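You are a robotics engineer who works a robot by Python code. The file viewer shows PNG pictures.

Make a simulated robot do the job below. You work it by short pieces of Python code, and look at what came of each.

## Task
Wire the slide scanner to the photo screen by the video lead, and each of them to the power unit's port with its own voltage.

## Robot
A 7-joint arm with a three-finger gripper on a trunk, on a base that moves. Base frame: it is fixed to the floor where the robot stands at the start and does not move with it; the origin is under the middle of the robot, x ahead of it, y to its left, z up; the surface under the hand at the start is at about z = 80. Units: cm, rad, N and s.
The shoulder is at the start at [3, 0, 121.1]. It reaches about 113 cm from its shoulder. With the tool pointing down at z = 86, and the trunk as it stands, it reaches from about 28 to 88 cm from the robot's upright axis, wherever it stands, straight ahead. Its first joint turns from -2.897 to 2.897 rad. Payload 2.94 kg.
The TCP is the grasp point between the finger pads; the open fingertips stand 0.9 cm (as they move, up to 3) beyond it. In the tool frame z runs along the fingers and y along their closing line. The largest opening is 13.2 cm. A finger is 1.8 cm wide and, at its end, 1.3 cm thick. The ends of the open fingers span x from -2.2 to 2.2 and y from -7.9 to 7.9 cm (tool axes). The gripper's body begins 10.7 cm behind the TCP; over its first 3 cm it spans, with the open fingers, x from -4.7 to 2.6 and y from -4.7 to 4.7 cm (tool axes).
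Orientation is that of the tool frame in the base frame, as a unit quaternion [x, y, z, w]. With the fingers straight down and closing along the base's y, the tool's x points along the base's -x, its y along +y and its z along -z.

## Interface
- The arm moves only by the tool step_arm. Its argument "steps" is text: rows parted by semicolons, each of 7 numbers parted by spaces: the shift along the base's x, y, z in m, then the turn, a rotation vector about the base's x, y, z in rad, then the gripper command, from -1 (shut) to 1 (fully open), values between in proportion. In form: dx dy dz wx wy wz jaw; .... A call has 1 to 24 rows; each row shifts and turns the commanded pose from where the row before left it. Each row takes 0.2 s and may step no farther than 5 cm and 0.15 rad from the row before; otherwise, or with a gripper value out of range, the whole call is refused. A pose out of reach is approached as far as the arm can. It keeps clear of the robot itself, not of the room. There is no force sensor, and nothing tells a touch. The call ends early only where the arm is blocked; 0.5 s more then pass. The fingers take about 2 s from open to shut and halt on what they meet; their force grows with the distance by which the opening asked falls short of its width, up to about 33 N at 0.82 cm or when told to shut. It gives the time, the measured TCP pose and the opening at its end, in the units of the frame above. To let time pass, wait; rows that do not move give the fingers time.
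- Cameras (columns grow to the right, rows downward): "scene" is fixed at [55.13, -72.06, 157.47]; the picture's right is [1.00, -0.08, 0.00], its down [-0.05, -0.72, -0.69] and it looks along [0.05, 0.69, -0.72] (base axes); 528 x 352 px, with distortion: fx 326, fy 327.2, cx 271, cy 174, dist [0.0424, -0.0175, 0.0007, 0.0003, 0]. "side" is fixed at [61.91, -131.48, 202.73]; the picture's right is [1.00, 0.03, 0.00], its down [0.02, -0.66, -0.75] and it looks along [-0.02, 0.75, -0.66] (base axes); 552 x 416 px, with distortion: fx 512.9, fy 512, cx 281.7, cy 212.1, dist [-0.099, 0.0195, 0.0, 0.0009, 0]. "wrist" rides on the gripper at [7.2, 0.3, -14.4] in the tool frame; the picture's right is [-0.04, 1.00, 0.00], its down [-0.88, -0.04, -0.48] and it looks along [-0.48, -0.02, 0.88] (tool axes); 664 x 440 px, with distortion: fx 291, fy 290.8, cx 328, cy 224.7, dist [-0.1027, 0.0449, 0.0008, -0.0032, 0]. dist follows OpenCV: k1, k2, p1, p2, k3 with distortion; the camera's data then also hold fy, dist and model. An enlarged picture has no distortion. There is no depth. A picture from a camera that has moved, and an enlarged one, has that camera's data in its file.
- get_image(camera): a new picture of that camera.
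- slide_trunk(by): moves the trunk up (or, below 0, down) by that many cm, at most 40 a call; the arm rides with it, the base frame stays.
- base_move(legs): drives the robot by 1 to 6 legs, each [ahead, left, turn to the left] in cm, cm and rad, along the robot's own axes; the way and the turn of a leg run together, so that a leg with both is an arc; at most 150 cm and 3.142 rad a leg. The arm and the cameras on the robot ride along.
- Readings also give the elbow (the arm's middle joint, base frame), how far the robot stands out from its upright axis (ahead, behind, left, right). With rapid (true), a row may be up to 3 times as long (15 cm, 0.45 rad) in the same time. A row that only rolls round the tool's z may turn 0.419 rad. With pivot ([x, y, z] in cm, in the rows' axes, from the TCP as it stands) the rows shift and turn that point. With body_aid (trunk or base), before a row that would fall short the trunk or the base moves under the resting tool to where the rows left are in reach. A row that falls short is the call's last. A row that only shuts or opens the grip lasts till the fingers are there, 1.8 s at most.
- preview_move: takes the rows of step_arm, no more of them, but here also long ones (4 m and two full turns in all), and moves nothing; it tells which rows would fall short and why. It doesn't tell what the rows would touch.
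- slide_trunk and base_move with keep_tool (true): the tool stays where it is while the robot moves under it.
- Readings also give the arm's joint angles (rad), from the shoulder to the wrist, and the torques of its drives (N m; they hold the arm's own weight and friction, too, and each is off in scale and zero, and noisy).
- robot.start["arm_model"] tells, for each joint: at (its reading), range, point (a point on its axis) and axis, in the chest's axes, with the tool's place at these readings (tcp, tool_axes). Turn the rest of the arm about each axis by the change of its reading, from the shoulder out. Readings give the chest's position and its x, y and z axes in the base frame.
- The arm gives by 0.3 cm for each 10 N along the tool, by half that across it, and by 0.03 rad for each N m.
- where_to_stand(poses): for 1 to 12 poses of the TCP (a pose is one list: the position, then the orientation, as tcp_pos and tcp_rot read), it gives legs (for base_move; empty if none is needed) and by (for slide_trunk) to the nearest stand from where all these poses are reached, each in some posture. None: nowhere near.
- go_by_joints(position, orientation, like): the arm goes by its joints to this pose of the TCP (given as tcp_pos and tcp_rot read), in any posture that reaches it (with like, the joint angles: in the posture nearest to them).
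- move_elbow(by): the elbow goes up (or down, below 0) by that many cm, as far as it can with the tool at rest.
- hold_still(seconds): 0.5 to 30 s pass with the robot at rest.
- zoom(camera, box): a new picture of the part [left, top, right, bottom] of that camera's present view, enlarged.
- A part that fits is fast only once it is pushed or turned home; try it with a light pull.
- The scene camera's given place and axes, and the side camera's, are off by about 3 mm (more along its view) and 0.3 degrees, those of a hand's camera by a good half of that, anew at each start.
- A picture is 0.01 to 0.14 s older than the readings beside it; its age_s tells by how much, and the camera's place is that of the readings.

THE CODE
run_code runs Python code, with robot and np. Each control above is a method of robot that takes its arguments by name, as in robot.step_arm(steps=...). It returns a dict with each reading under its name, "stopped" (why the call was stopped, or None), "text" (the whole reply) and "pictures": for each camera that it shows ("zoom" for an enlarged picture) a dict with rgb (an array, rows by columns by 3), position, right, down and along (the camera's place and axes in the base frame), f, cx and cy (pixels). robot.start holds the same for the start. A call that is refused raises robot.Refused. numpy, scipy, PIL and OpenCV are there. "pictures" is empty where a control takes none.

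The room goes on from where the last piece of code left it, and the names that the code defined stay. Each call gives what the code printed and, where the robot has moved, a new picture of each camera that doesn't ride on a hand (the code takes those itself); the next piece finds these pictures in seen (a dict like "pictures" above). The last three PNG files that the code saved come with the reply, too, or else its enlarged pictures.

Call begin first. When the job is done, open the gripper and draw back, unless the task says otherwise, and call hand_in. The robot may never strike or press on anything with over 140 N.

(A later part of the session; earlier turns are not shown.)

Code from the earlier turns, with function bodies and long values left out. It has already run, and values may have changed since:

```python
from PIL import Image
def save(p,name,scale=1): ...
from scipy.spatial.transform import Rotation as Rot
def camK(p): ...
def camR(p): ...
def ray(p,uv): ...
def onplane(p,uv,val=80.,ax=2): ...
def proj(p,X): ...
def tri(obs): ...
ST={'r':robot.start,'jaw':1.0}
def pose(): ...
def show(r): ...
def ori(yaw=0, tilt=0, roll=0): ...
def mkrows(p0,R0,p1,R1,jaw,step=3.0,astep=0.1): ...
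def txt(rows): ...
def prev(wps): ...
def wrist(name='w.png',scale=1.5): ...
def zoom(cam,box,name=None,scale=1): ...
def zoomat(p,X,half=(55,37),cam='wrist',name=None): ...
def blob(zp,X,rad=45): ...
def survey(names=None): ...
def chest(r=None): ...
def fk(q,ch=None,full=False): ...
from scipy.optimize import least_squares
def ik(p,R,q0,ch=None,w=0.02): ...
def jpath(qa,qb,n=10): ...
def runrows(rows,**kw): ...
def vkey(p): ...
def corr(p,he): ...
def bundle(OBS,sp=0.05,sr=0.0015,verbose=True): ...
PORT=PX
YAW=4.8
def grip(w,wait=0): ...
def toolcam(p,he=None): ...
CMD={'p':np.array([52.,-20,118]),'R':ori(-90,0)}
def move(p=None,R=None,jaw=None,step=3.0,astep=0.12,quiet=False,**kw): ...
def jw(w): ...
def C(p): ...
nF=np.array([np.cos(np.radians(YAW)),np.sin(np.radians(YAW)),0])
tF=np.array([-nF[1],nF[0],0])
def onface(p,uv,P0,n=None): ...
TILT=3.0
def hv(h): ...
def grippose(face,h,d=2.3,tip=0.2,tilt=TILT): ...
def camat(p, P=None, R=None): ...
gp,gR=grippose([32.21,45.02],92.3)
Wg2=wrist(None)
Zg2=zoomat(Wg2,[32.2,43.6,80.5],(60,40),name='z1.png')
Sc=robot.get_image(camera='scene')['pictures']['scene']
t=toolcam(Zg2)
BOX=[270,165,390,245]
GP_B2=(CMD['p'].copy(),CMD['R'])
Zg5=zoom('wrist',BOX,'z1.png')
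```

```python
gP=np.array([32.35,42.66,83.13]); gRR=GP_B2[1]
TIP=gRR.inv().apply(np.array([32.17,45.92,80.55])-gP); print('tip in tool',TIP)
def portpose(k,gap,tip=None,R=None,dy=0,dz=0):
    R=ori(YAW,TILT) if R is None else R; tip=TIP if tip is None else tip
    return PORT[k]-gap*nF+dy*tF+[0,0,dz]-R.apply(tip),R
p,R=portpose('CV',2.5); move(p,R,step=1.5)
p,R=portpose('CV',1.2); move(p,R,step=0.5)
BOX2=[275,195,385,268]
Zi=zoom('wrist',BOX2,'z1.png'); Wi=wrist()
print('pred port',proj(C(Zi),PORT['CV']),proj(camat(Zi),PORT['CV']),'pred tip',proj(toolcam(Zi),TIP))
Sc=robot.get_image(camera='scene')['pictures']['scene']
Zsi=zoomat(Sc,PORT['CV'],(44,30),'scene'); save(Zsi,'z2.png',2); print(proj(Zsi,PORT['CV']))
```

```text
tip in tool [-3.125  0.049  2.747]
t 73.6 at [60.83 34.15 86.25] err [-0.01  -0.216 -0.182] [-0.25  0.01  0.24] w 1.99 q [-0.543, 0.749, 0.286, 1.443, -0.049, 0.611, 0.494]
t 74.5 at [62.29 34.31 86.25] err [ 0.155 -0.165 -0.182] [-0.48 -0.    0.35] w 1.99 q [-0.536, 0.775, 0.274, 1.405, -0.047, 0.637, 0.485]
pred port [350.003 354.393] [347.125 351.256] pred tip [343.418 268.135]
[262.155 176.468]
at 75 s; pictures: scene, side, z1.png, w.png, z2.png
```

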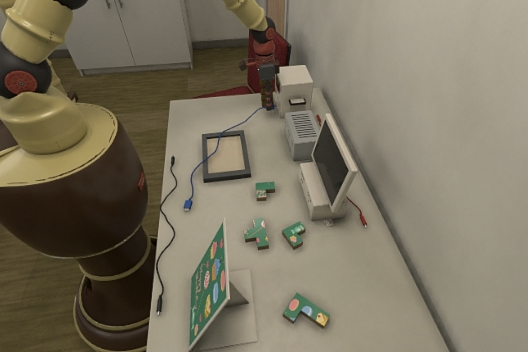

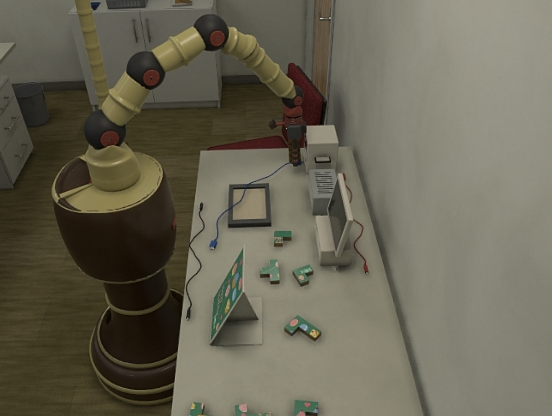

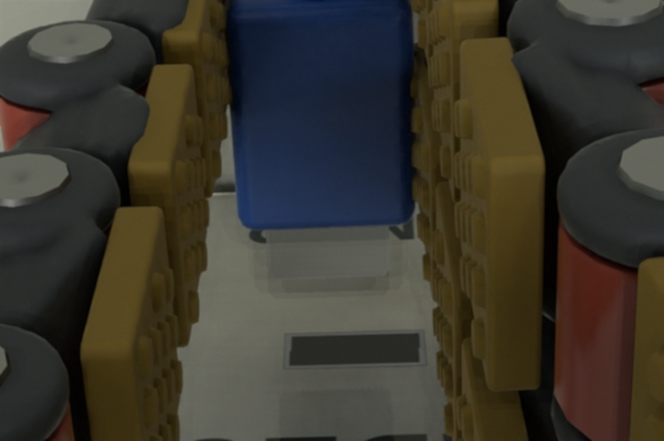

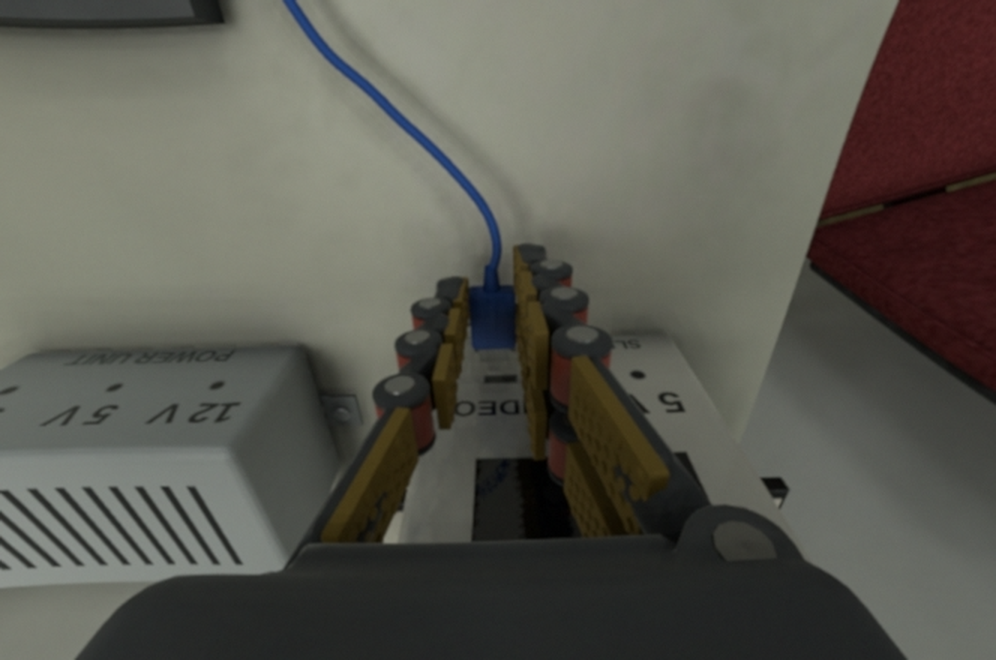

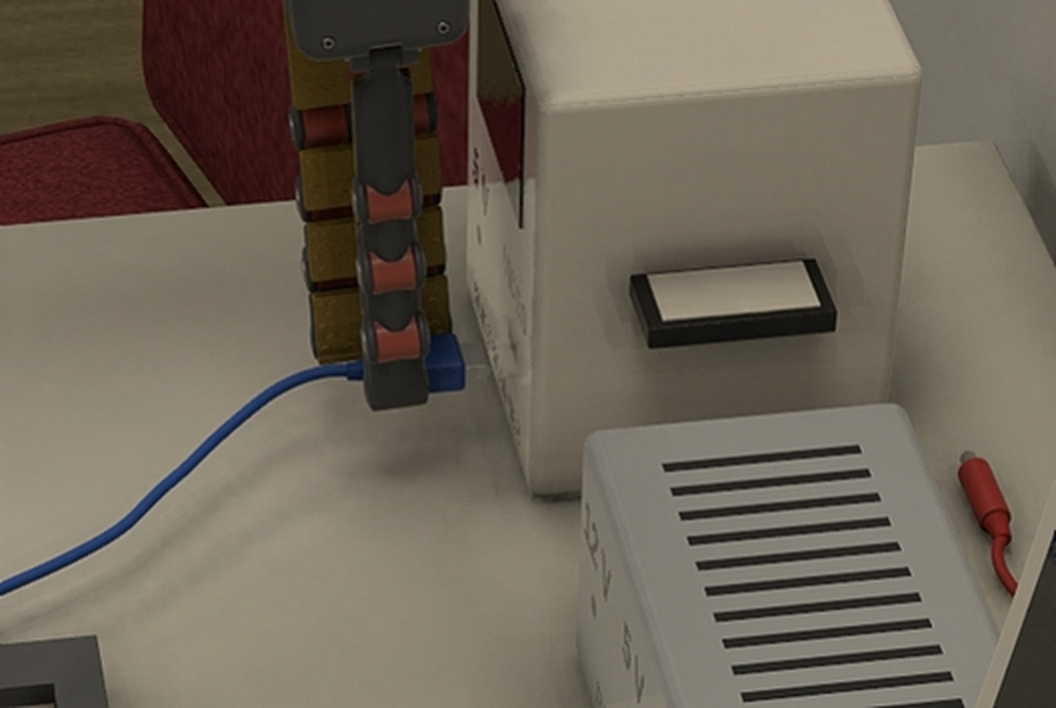

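```python
def refine(names,rad=30,verbose=True):
    p=wrist(None); obs=[]; tiles=[]
    for k in names:
        u,v=proj(p,PORT[k])
        if not(12<u<652 and 12<v<355): continue
        zp=zoomat(p,PORT[k]); b=blob(C(zp),PORT[k],rad)
        if b: obs.append((k,zp,b[1]))
    P0=(CMD['p']+pose()[0])/2; R0=CMD['R']
    def f(x):
        P=P0+x[:3]; R=Rot.from_rotvec(x[3:])*R0
        res=[(proj(camat(zp,P,R),PORT[k])-uv)/0.7 for k,zp,uv in obs]
        return np.r_[np.ravel(res),x[:3]/0.15,x[3:]/0.005]
    s=least_squares(f,np.zeros(6),loss='soft_l1',f_scale=2); x=s.x
    P=P0+x[:3]; R=Rot.from_rotvec(x[3:])*R0
    sd=np.sqrt(np.diag(np.linalg.inv(s.jac.T@s.jac)))
    if verbose: print('ports',[o[0] for o in obs],'res',np.round(s.fun[:2*len(obs)]*.7,1),'pose-cmd',P-CMD['p'],np.degrees(x[3:]),'sd',sd[:3],np.degrees(sd[3:]))
    return P,R
def rel(k,X):
    d=X-PORT[k]; return np.array([d@nF,d@tF,d[2]])
P,R=refine(PORT)
# tongue end in the tool frame, from its pixel and the height at the grip
def tool_from_px(zp,uv,zw,gP,gR): return gR.inv().apply(onplane(camat(zp,gP,gR),uv,zw)-gP)
e=tool_from_px(Zi,(329,278),80.55+0.16,gP,gRR); TIP=e+gRR.inv().apply([0,0,-0.16]); print('TIP',TIP)
print('tongue w',np.linalg.norm(tool_from_px(Zi,(268,260),80.78,gP,gRR)-tool_from_px(Zi,(389,256),80.78,gP,gRR)))
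print('tip rel port',rel('CV',P+R.apply(TIP)))
cc=camat(Zi,P,R); pts=[rel('CV',onface(cc,uv,PORT['CV'])) for uv in [(291,337),(419,333),(420,362),(291,365),(284,333),(424,329),(426,365),(283,369)]]; print(np.array(pts))
a=[tool_from_px(Zg5,uv,81.0,gP,gRR) for uv in [(238,185),(403,177),(405,365),(247,368)]]; print(np.array(a))
g=Zi['rgb'][200:400,220:460].astype(float); g=np.clip((g-g.min())/(np.percentile(g,99.5)-g.min()),0,1)*255
Image.fromarray(g.astype(np.uint8)).resize((960,800),Image.LANCZOS).save('z1.png')
```

```text
ports ['P5', 'P12', 'CV', 'C5'] res [-0.1 -0.1  0.1  0.2 -0.1  0.   0.  -0.1] pose-cmd [ 0.152 -0.086 -0.111] [-0.254 -0.026  0.34 ] sd [0.017 0.013 0.027] [0.071 0.282 0.054]
TIP [-3.145 -0.119  2.748]
tongue w 1.373993182327256
tip rel port [-1.035 -0.258 -0.11 ]
[[ 0.    -0.748 -0.232]
 [ 0.     0.779 -0.24 ]
 [ 0.     0.766  0.324]
 [ 0.    -0.738  0.313]
 [ 0.    -0.833 -0.316]
 [-0.     0.842 -0.317]
 [-0.     0.833  0.384]
 [-0.    -0.83   0.384]]
[[ 0.295 -1.008  2.117]
 [ 0.313  0.862  2.117]
 [-2.214  0.845  2.249]
 [-2.173 -1.075  2.247]]
at 75 s; pictures: z1.png
```

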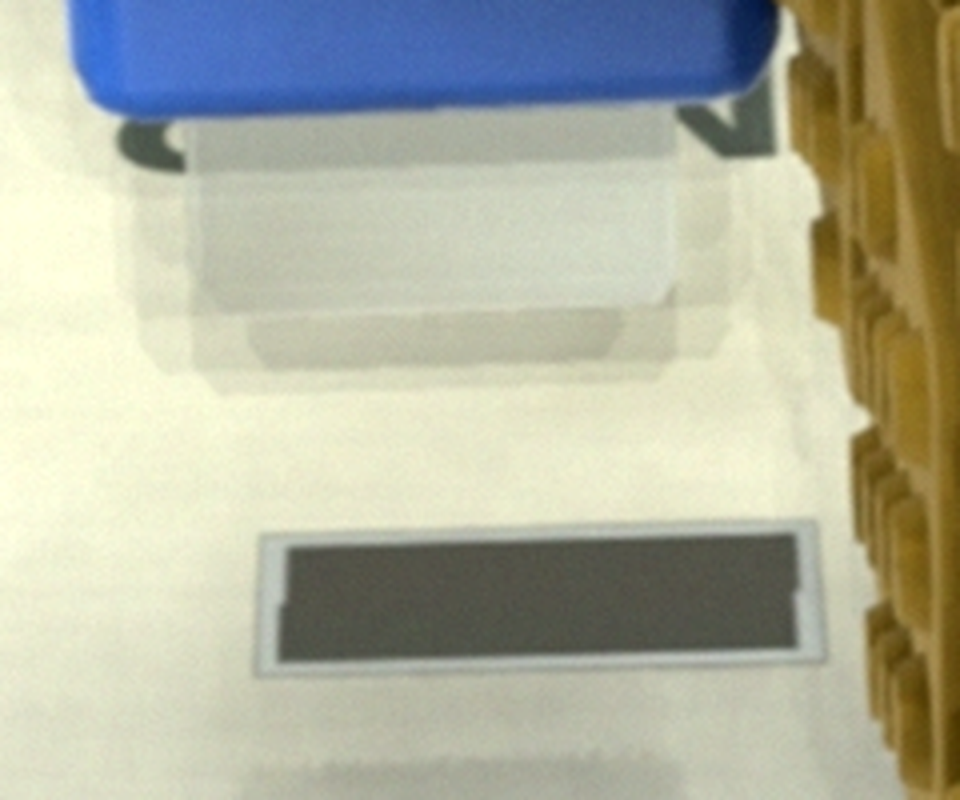

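```python
def nudge(dn=0,dt=0,dz=0,rot=(0,0,0),step=0.3,quiet=True):
    Rn=Rot.from_rotvec(np.radians(rot))*CMD['R']
    tipw=CMD['p']+CMD['R'].apply(TIP)+dn*nF+dt*tF+[0,0,dz]
    return move(tipw-Rn.apply(TIP),Rn,step=step,quiet=quiet)
def look(k,name='z1.png',box=None,boost=False):
    P,R=refine(PORT); print('tip rel port',rel(k,P+R.apply(TIP)),'torques',ST['r']['joint torques'],'w',ST['r']['gripper_width'])
    zp=zoom('wrist',box or BOX2)
    g=zp['rgb'].astype(float); g=np.clip(g/np.percentile(g,99),0,1)*255
    if name: Image.fromarray(g.astype(np.uint8)).resize((996,662),Image.LANCZOS).save(name)
    return P,R,zp
nudge(0.7,0.26,0.11,(0.25,0,0.6))
P,R,Zj=look('CV')
Sc=robot.get_image(camera='scene')['pictures']['scene']
Zsi=zoomat(Sc,PORT['CV'],(44,30),'scene'); Image.fromarray(Zsi['rgb'][120:240,180:340]).resize((960,720),Image.LANCZOS).save('z2.png')
```

```text
ports ['P5', 'P12', 'CV', 'C5'] res [ 0.1 -0.1 -0.2  0.4  0.2 -0.3 -0.2  0.1] pose-cmd [ 0.178 -0.102 -0.089] [-0.194 -0.021  0.215] sd [0.018 0.012 0.024] [0.071 0.283 0.051]
tip rel port [-0.311 -0.021  0.022] torques [0.23, -31.76, -22.82, -9.9, -0.08, -0.18, 0.09] w 1.99
at 76 s; pictures: scene, side, z1.png, z2.png
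```

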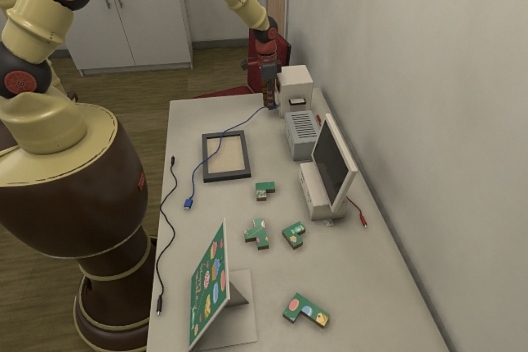

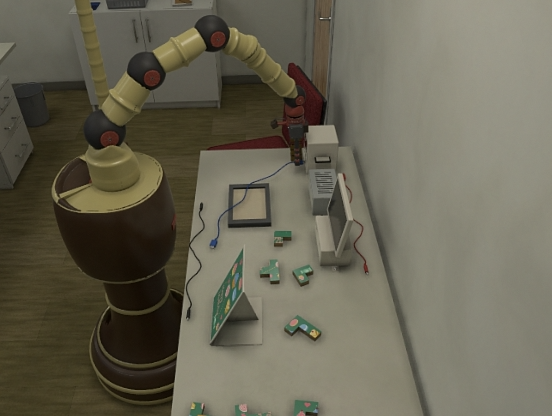

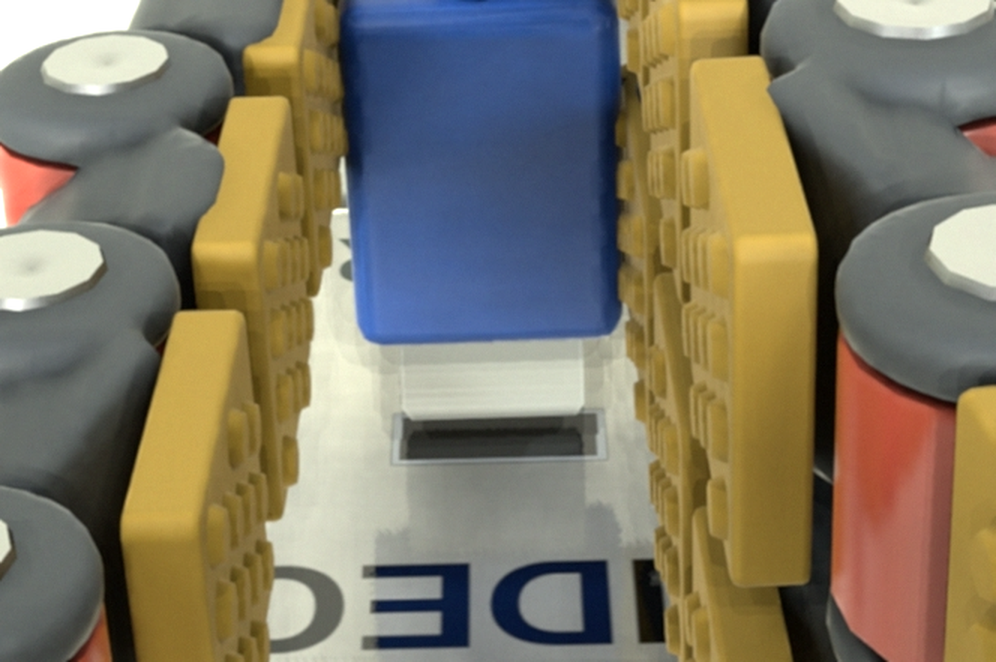

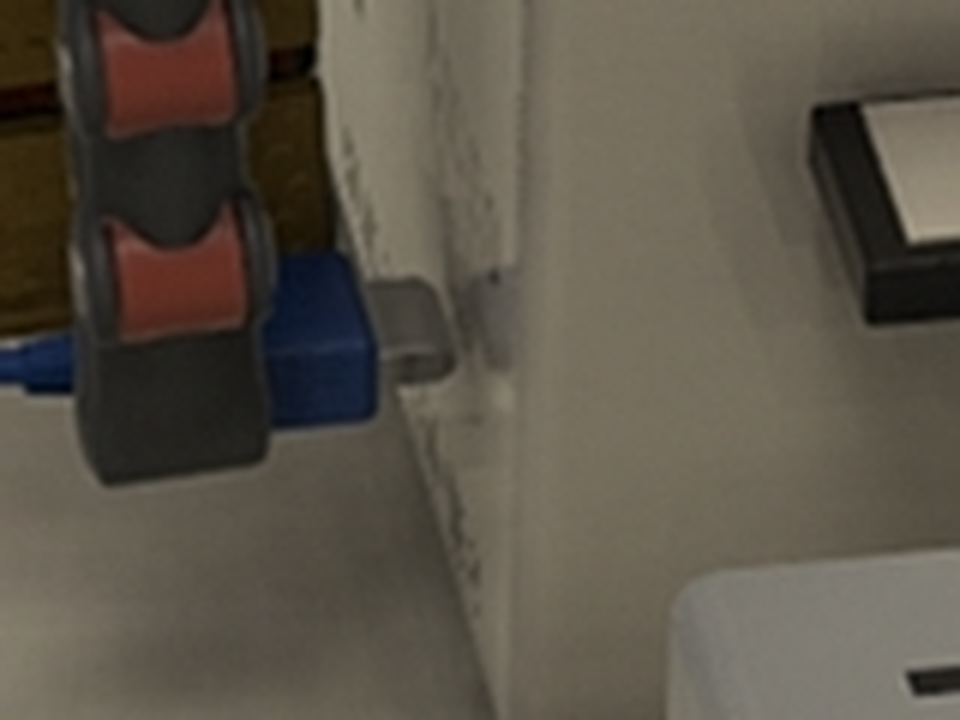

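```python
nudge(0.3,0.025,-0.02,step=0.1)
P,R,Zj=look('CV','z1.png')
nudge(0.25,0,0,step=0.08)
P,R,Zj=look('CV','z2.png')
```

```text
ports ['P5', 'P12', 'C5'] res [ 0.  -0.  -0.   0.1 -0.  -0.1] pose-cmd [ 0.057 -0.053 -0.091] [-0.159 -0.012  0.272] sd [0.019 0.019 0.026] [0.093 0.283 0.065]
tip rel port [-0.127  0.067 -0.001] torques [1.83, -30.68, -22.84, -10.41, -0.2, -0.68, 0.03] w 1.99
ports ['P5', 'P12', 'CV', 'C5'] res [-0.6  0.1  1.7  0.4 -1.9 -4.6  0.7  1.1] pose-cmd [-0.165 -0.109 -0.047] [0.006 0.022 0.435] sd [0.022 0.022 0.03 ] [0.106 0.283 0.076]
tip rel port [-0.104  0.047  0.042] torques [1.71, -31.31, -23.96, -11.99, -0.21, -1.4, 0.02] w 1.99
at 77 s; pictures: scene, side, z1.png, z2.png
```

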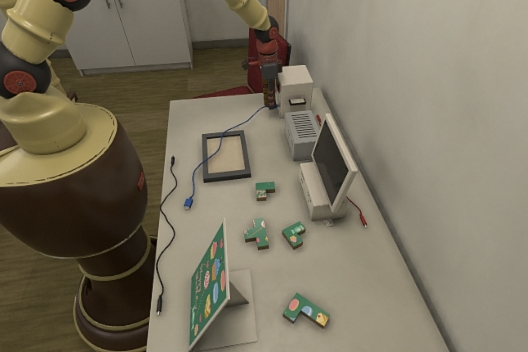

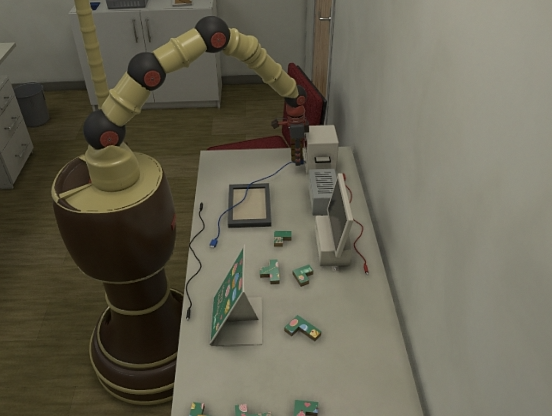

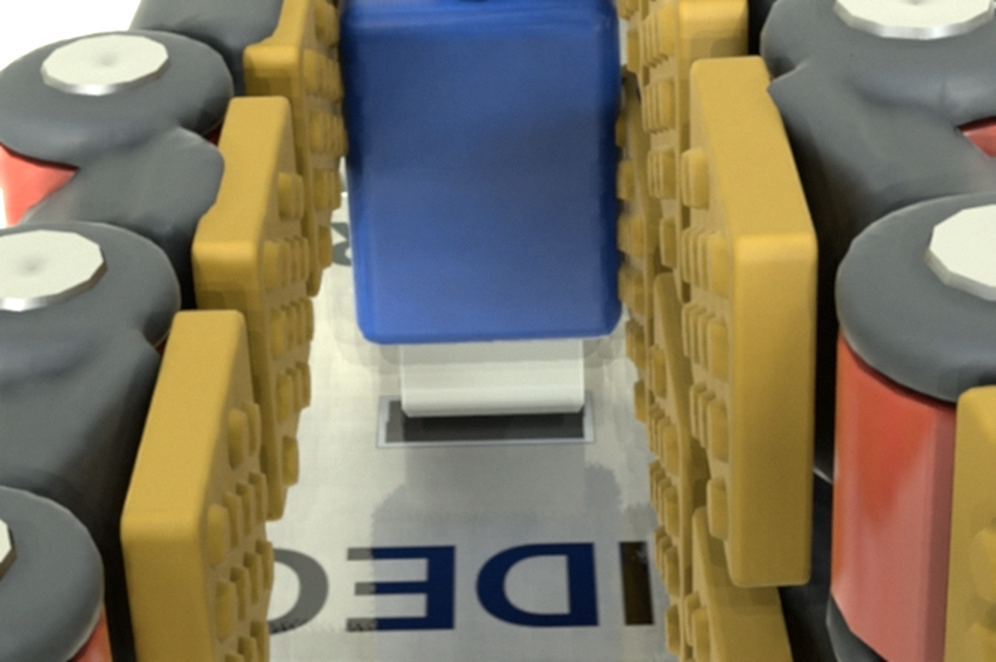

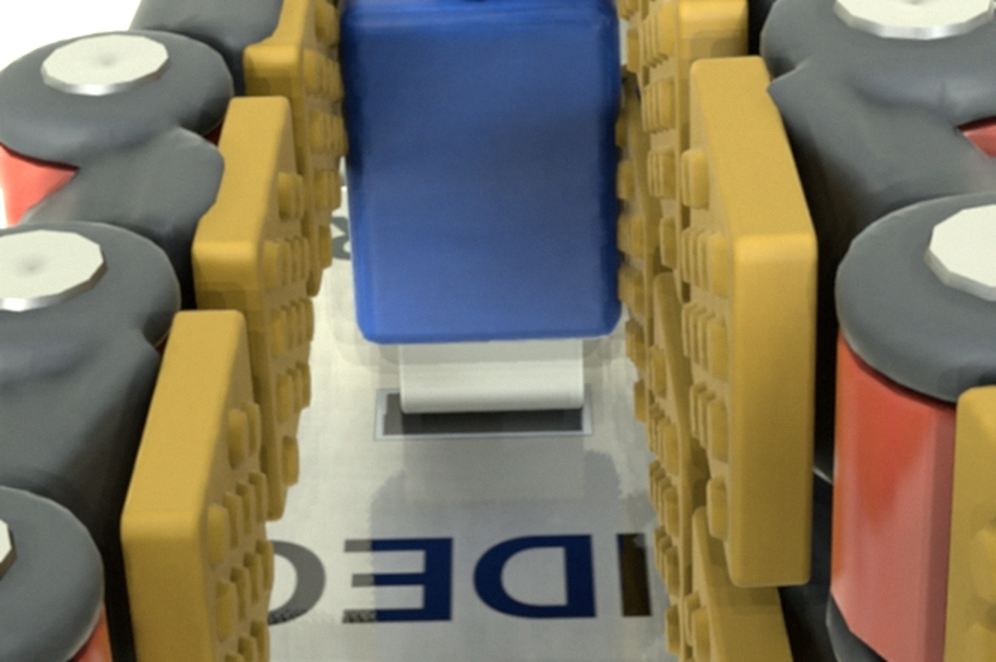

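```python
nudge(-0.6,0,0,step=0.2)
nudge(0,-0.04,0.2,step=0.2)
P,R,Zj=look('CV','z1.png')
nudge(0.35,0,0,step=0.08)
P,R,Zj=look('CV','z2.png')
nudge(0.25,0,0,step=0.08)
P,R,Zj=look('CV','z3.png')
```

```text
ports ['P5', 'P12', 'CV', 'C5'] res [-0.6 -0.3  1.8  0.3 -1.4  0.3  0.5 -0.3] pose-cmd [ 0.148 -0.047 -0.207] [0.024 0.003 0.398] sd [0.021 0.02  0.029] [0.096 0.283 0.069]
tip rel port [-0.387  0.041  0.082] torques [0.0, -32.32, -23.23, -9.98, 0.0, -0.01, 0.09] w 1.99
ports ['P5', 'P12', 'C5'] res [-0.  -0.2  0.   0.3 -0.  -0.1] pose-cmd [ 0.042 -0.049 -0.122] [-0.189 -0.03   0.221] sd [0.019 0.02  0.026] [0.094 0.283 0.066]
tip rel port [-0.141  0.028  0.169] torques [-0.48, -31.28, -23.21, -10.37, -0.1, -0.2, 0.08] w 1.99
ports ['P5', 'P12', 'C5'] res [-0.  -0.1  0.1  0.2 -0.  -0.1] pose-cmd [-0.002 -0.025 -0.113] [-0.214 -0.006  0.255] sd [0.019 0.019 0.026] [0.094 0.283 0.065]
tip rel port [0.066 0.057 0.176] torques [1.19, -32.61, -24.53, -11.99, -0.33, -1.32, 0.08] w 1.99
at 82 s; pictures: scene, side, z1.png, z2.png, z3.png
```

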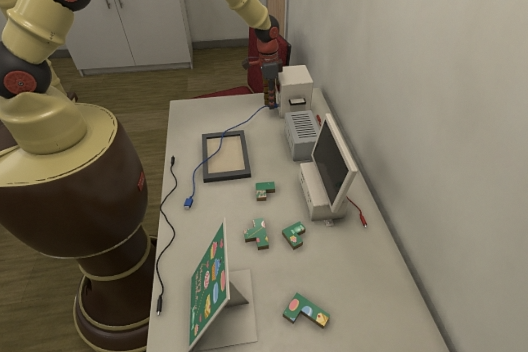

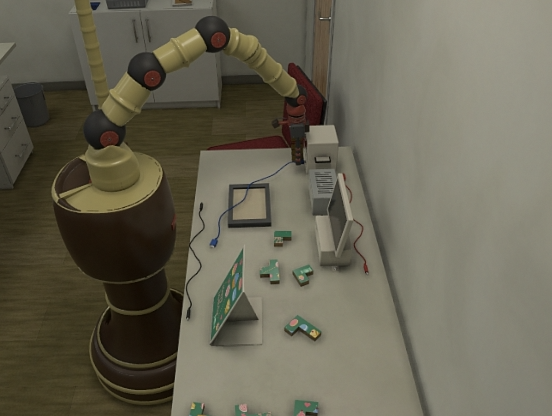

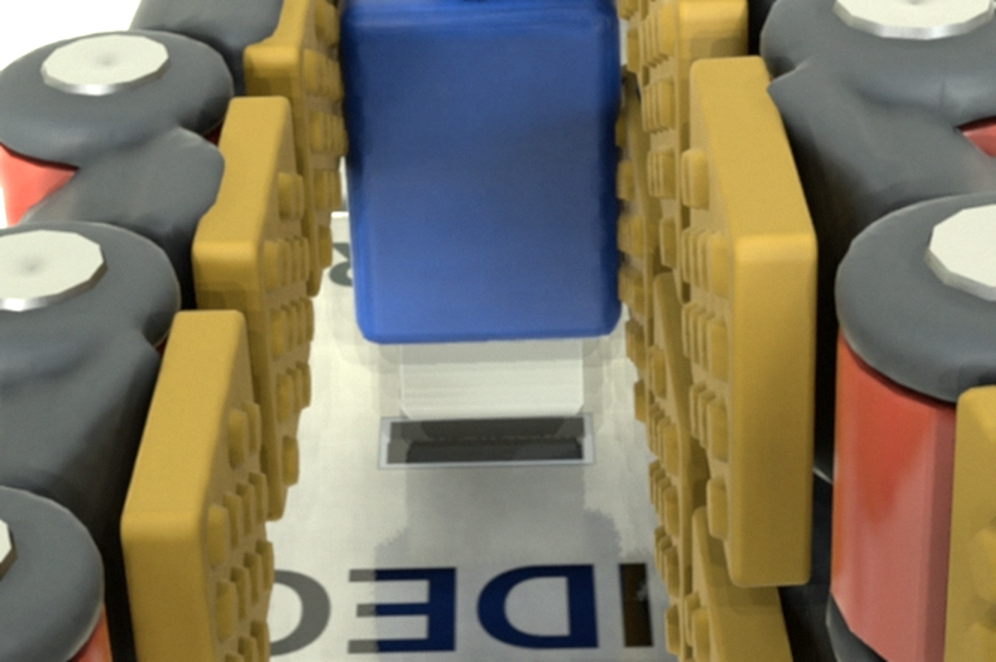

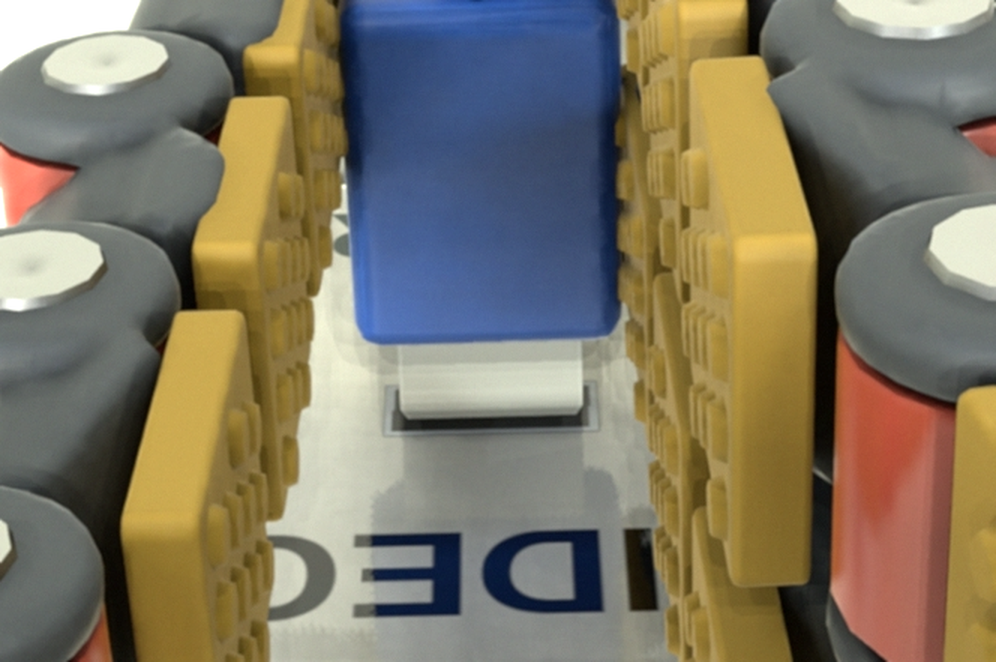

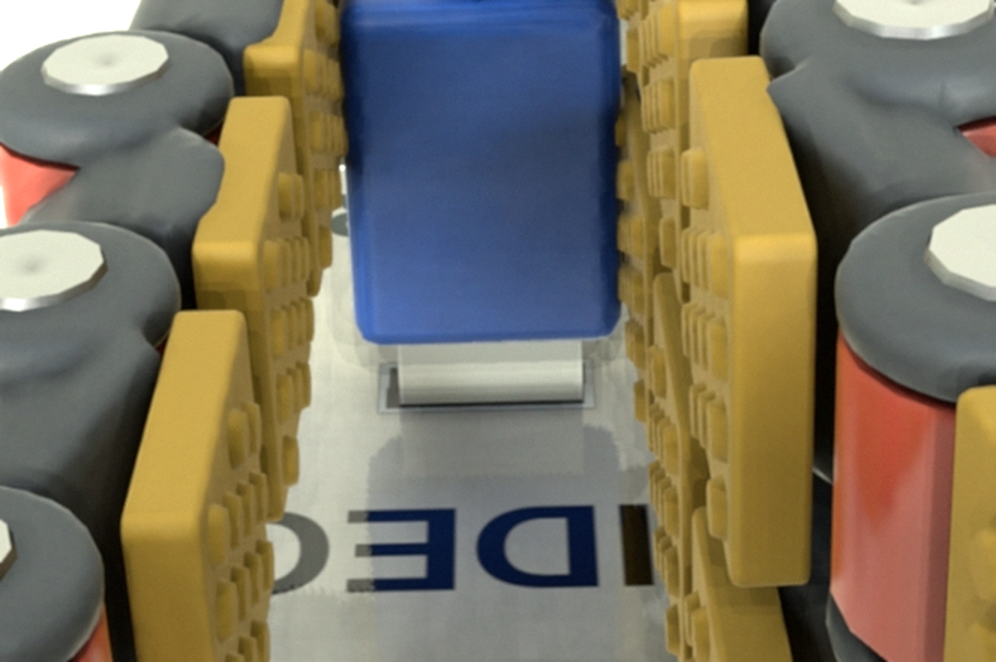

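```python
nudge(0.4,-0.04,0,step=0.08)
P,R,Zj=look('CV','z1.png')
nudge(0.35,0,0,step=0.08)
P,R,Zj=look('CV','z2.png')
def scenez(X,name='z3.png',cam='scene',half=(80,60)):
    Sc=robot.get_image(camera=cam)['pictures'][cam]
    zp=zoomat(Sc,X,(44,30),cam); u,v=proj(zp,X); u=int(u);v=int(v)
    Image.fromarray(zp['rgb'][max(0,v-half[1]):v+half[1],max(0,u-half[0]):u+half[0]]).resize((960,720),Image.LANCZOS).save(name); return zp
zp=scenez(PORT['CV'])
```

```text
ports ['P5', 'P12', 'CV', 'C5'] res [  0.5   0.1  -1.1   0.5   1.  -11.9  -0.5   1.2] pose-cmd [-0.201 -0.008 -0.145] [-0.393 -0.001  0.179] sd [0.02  0.015 0.026] [0.086 0.284 0.06 ]
tip rel port [0.268 0.038 0.143] torques [3.59, -33.07, -26.08, -14.28, -0.74, -2.69, 0.03] w 1.99
ports ['P5', 'P12', 'C5'] res [-0.  -0.2  0.   0.2 -0.  -0.1] pose-cmd [-0.169 -0.044 -0.107] [-0.217  0.016  0.263] sd [0.019 0.018 0.024] [0.093 0.284 0.061]
tip rel port [0.647 0.013 0.182] torques [2.96, -32.83, -24.84, -13.0, -0.78, -2.45, 0.07] w 1.99
at 84 s; pictures: scene, side, z1.png, z2.png, z3.png
```

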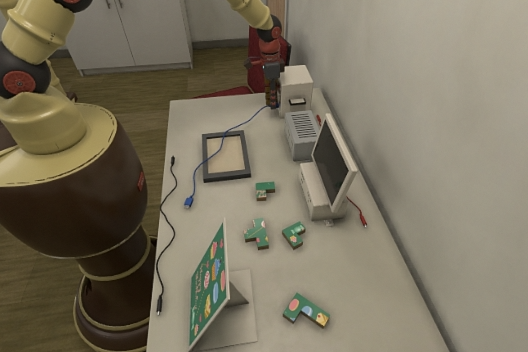

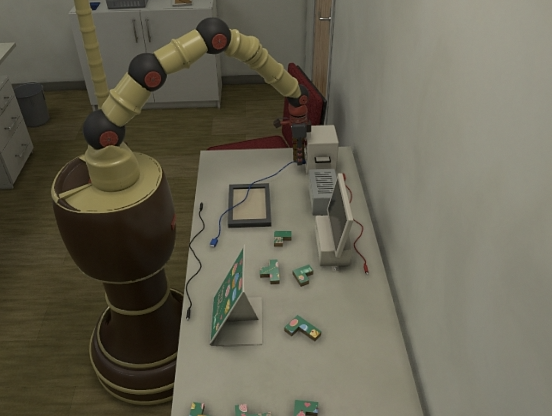

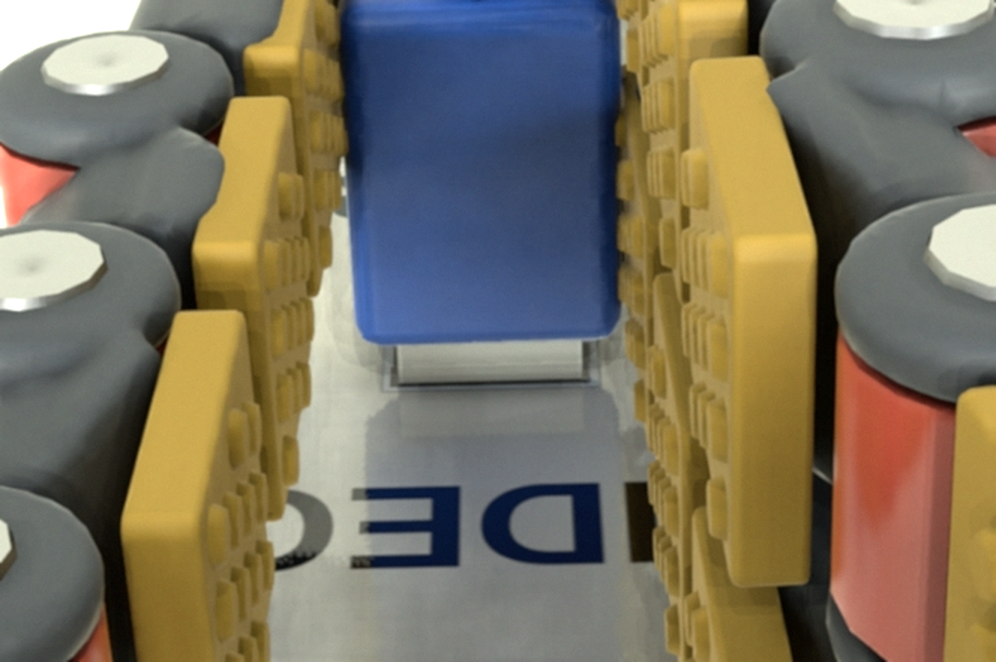

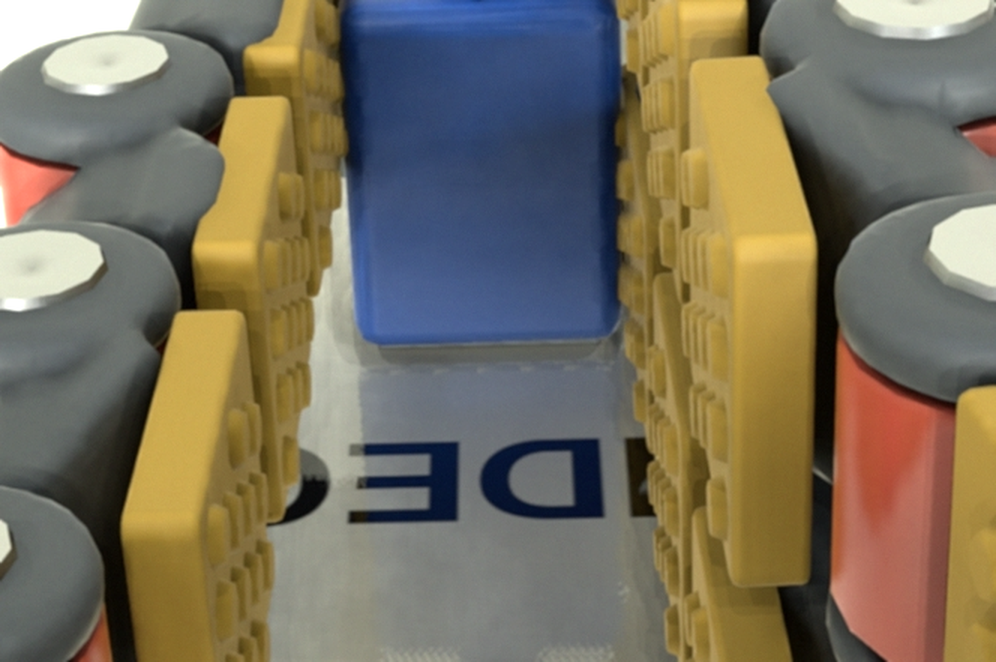

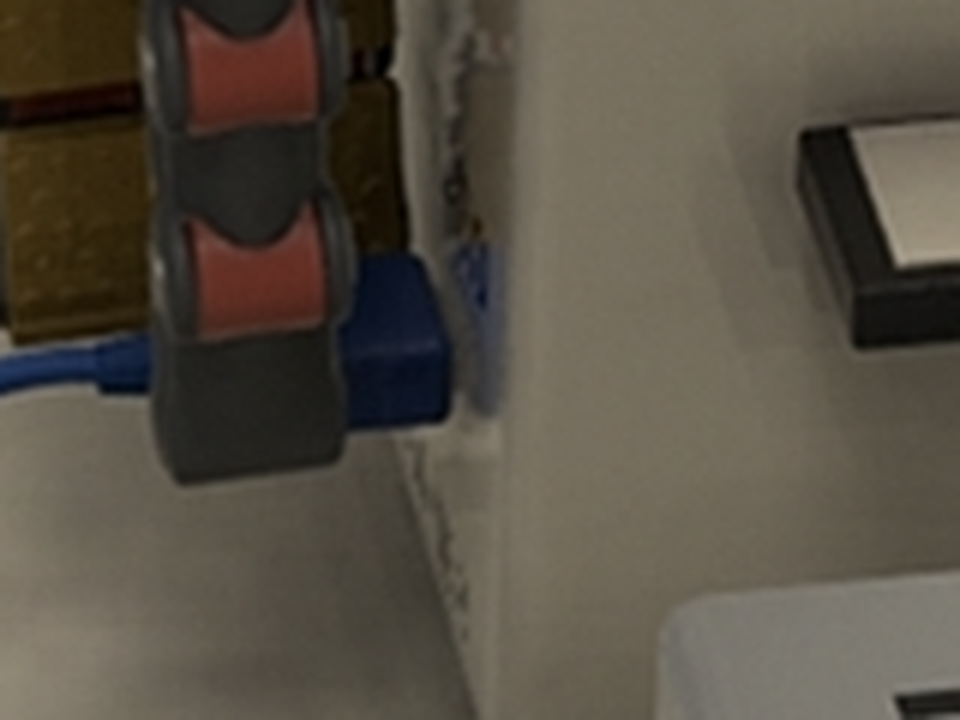

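```python
nudge(0.2,0,0,step=0.07)
P,R,Zj=look('CV',None)
nudge(0.15,0,0,step=0.07)
P,R,Zj=look('CV','z1.png')
zp=scenez(PORT['CV'])
```

```text
ports ['P5', 'P12', 'C5'] res [-0.  -0.   0.   0.1  0.  -0.1] pose-cmd [-0.27  -0.049 -0.106] [-0.236  0.004  0.245] sd [0.019 0.018 0.024] [0.093 0.284 0.061]
tip rel port [0.747 0.014 0.183] torques [3.61, -32.56, -25.86, -14.11, -0.7, -2.78, 0.01] w 1.99
ports ['P5', 'P12', 'C5'] res [-0.  -0.2  0.   0.3  0.  -0.1] pose-cmd [-0.413 -0.058 -0.107] [-0.259  0.013  0.22 ] sd [0.019 0.018 0.024] [0.094 0.284 0.061]
tip rel port [0.752 0.014 0.182] torques [4.81, -32.7, -26.31, -14.91, -1.04, -3.4, 0.06] w 1.99
at 86 s; pictures: scene, side, z1.png, z3.png
```

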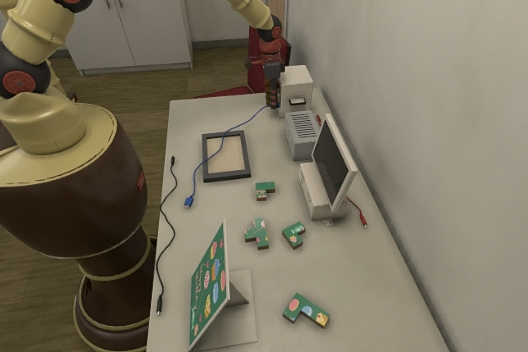

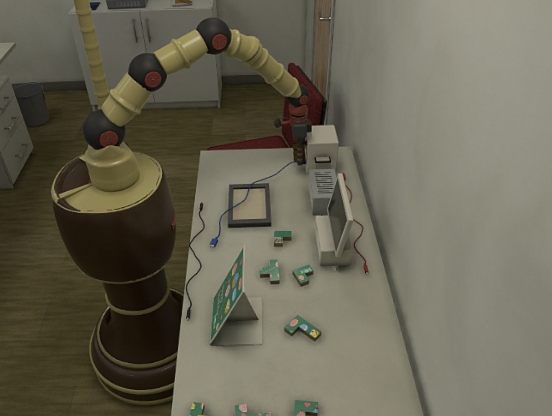

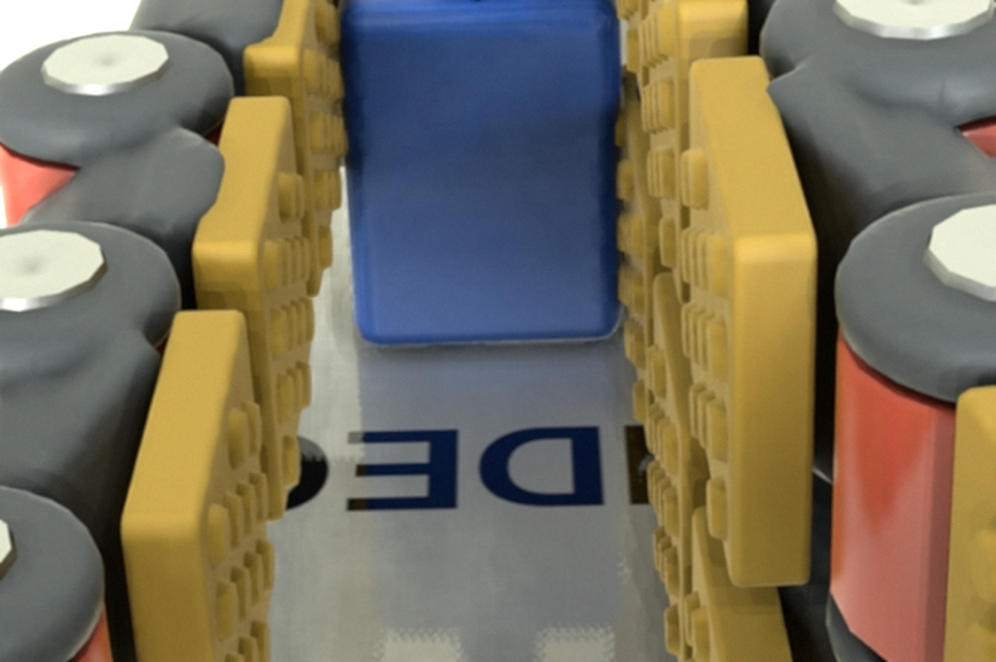

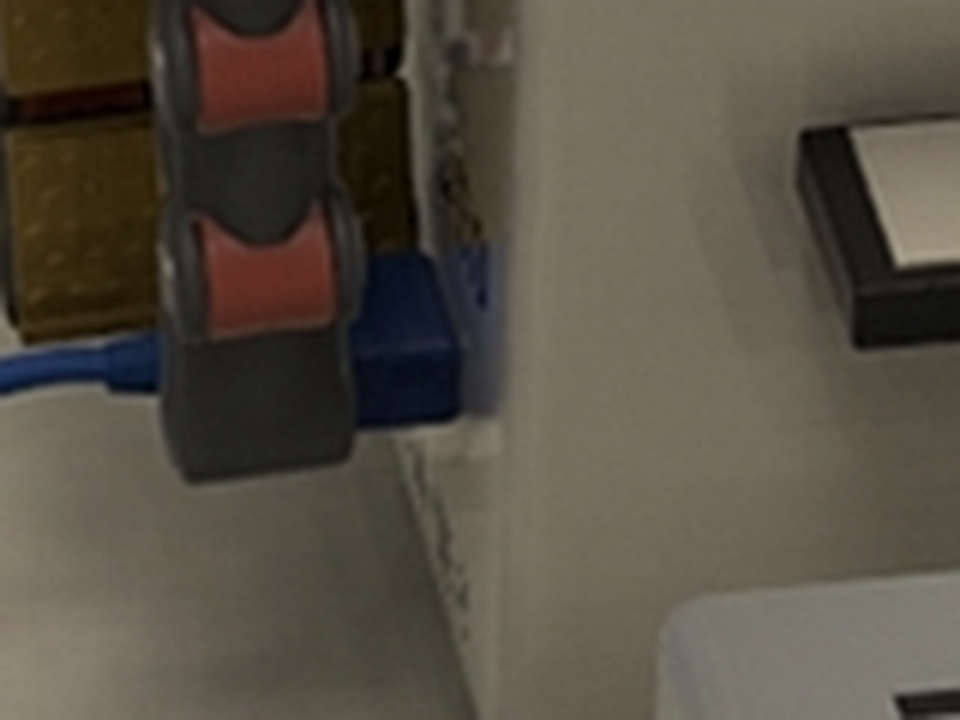

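```python
nudge(0.3,0,0,step=0.1)
P,R,Zj=look('CV',None)
nudge(-0.75,0,0,step=0.15)
P,R,Zj=look('CV',None)
nudge(-0.2,0,0,step=0.1)
P,R,Zj=look('CV','z1.png')
```

```text
ports ['P5', 'P12', 'C5'] res [ 0.  -0.1 -0.   0.2  0.  -0.1] pose-cmd [-0.707 -0.085 -0.113] [-0.261  0.026  0.379] sd [0.019 0.018 0.024] [0.094 0.285 0.061]
tip rel port [0.756 0.022 0.175] torques [6.94, -34.08, -28.43, -17.67, -1.62, -4.99, 0.11] w 1.99
ports ['P5', 'P12', 'C5'] res [-0.  -0.   0.   0.1 -0.  -0.1] pose-cmd [ 0.038 -0.019 -0.125] [-0.191 -0.018  0.338] sd [0.018 0.018 0.023] [0.093 0.284 0.061]
tip rel port [0.756 0.025 0.165] torques [2.35, -31.33, -23.43, -11.89, -0.7, -1.96, 0.17] w 1.99
ports ['P5', 'P12', 'C5'] res [-0.  -0.1  0.   0.2 -0.  -0.1] pose-cmd [ 0.234 -0.008 -0.122] [-0.134 -0.03   0.341] sd [0.018 0.018 0.023] [0.092 0.284 0.06 ]
tip rel port [0.754 0.023 0.17 ] torques [0.4, -32.55, -23.38, -10.73, -0.22, -0.61, 0.13] w 1.99
at 88 s; pictures: scene, side, z1.png
```

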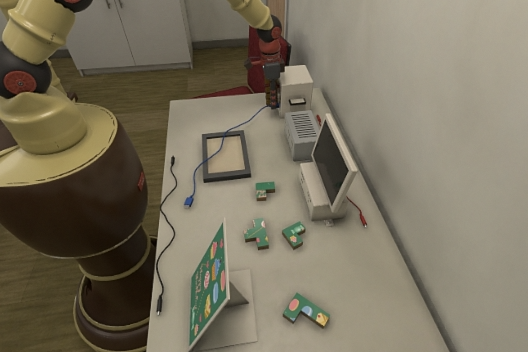

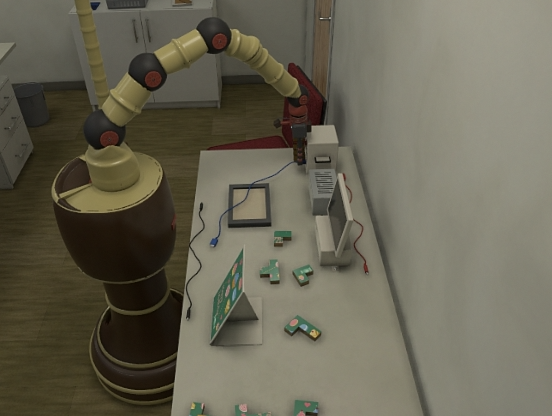

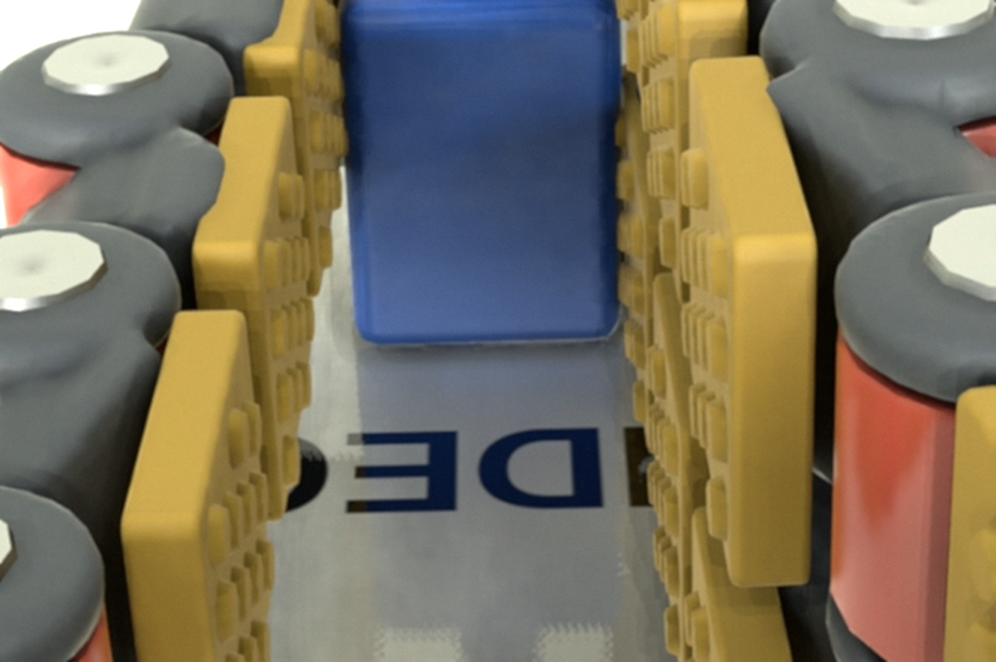

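```python
nudge(-0.25,0,0,step=0.1)
P,R,Zj=look('CV',None)
nudge(0.45,0,0,step=0.1)
P,R,Zj=look('CV',None)
grip(3.6,2)
nudge(-0.6,0,0,step=0.3)
move(CMD['p']+[0,0,5]-0.5*nF,step=1.5)
Wk=wrist()
zoomat(Wk,PORT['CV'],name='z1.png')
zp=scenez(PORT['CV'])
```

```text
ports ['P5', 'P12', 'C5'] res [-0.1 -0.   0.1  0.1 -0.1 -0. ] pose-cmd [ 0.47   0.025 -0.119] [-0.211 -0.051  0.187] sd [0.019 0.018 0.024] [0.094 0.286 0.061]
tip rel port [0.742 0.024 0.173] torques [-4.98, -32.48, -22.36, -9.06, 1.03, 0.71, -0.11] w 1.99
ports ['P5', 'P12', 'C5'] res [-0.  -0.2  0.   0.3 -0.  -0.1] pose-cmd [ 0.016 -0.013 -0.122] [-0.181 -0.017  0.288] sd [0.019 0.018 0.024] [0.093 0.284 0.061]
tip rel port [0.735 0.03  0.169] torques [1.29, -32.79, -24.25, -11.46, -0.08, -0.83, 0.01] w 1.99
width 3.54 pos [64.11, 34.77, 86.59]
t 93.2 at [62.94 34.62 91.56] err [ 0.023 -0.08  -0.162] [-0.29  0.24  0.22] w 3.54 q [-0.531, 0.719, 0.25, 1.4, -0.031, 0.723, 0.456]
at 93 s; pictures: scene, side, w.png, z1.png, z3.png
```

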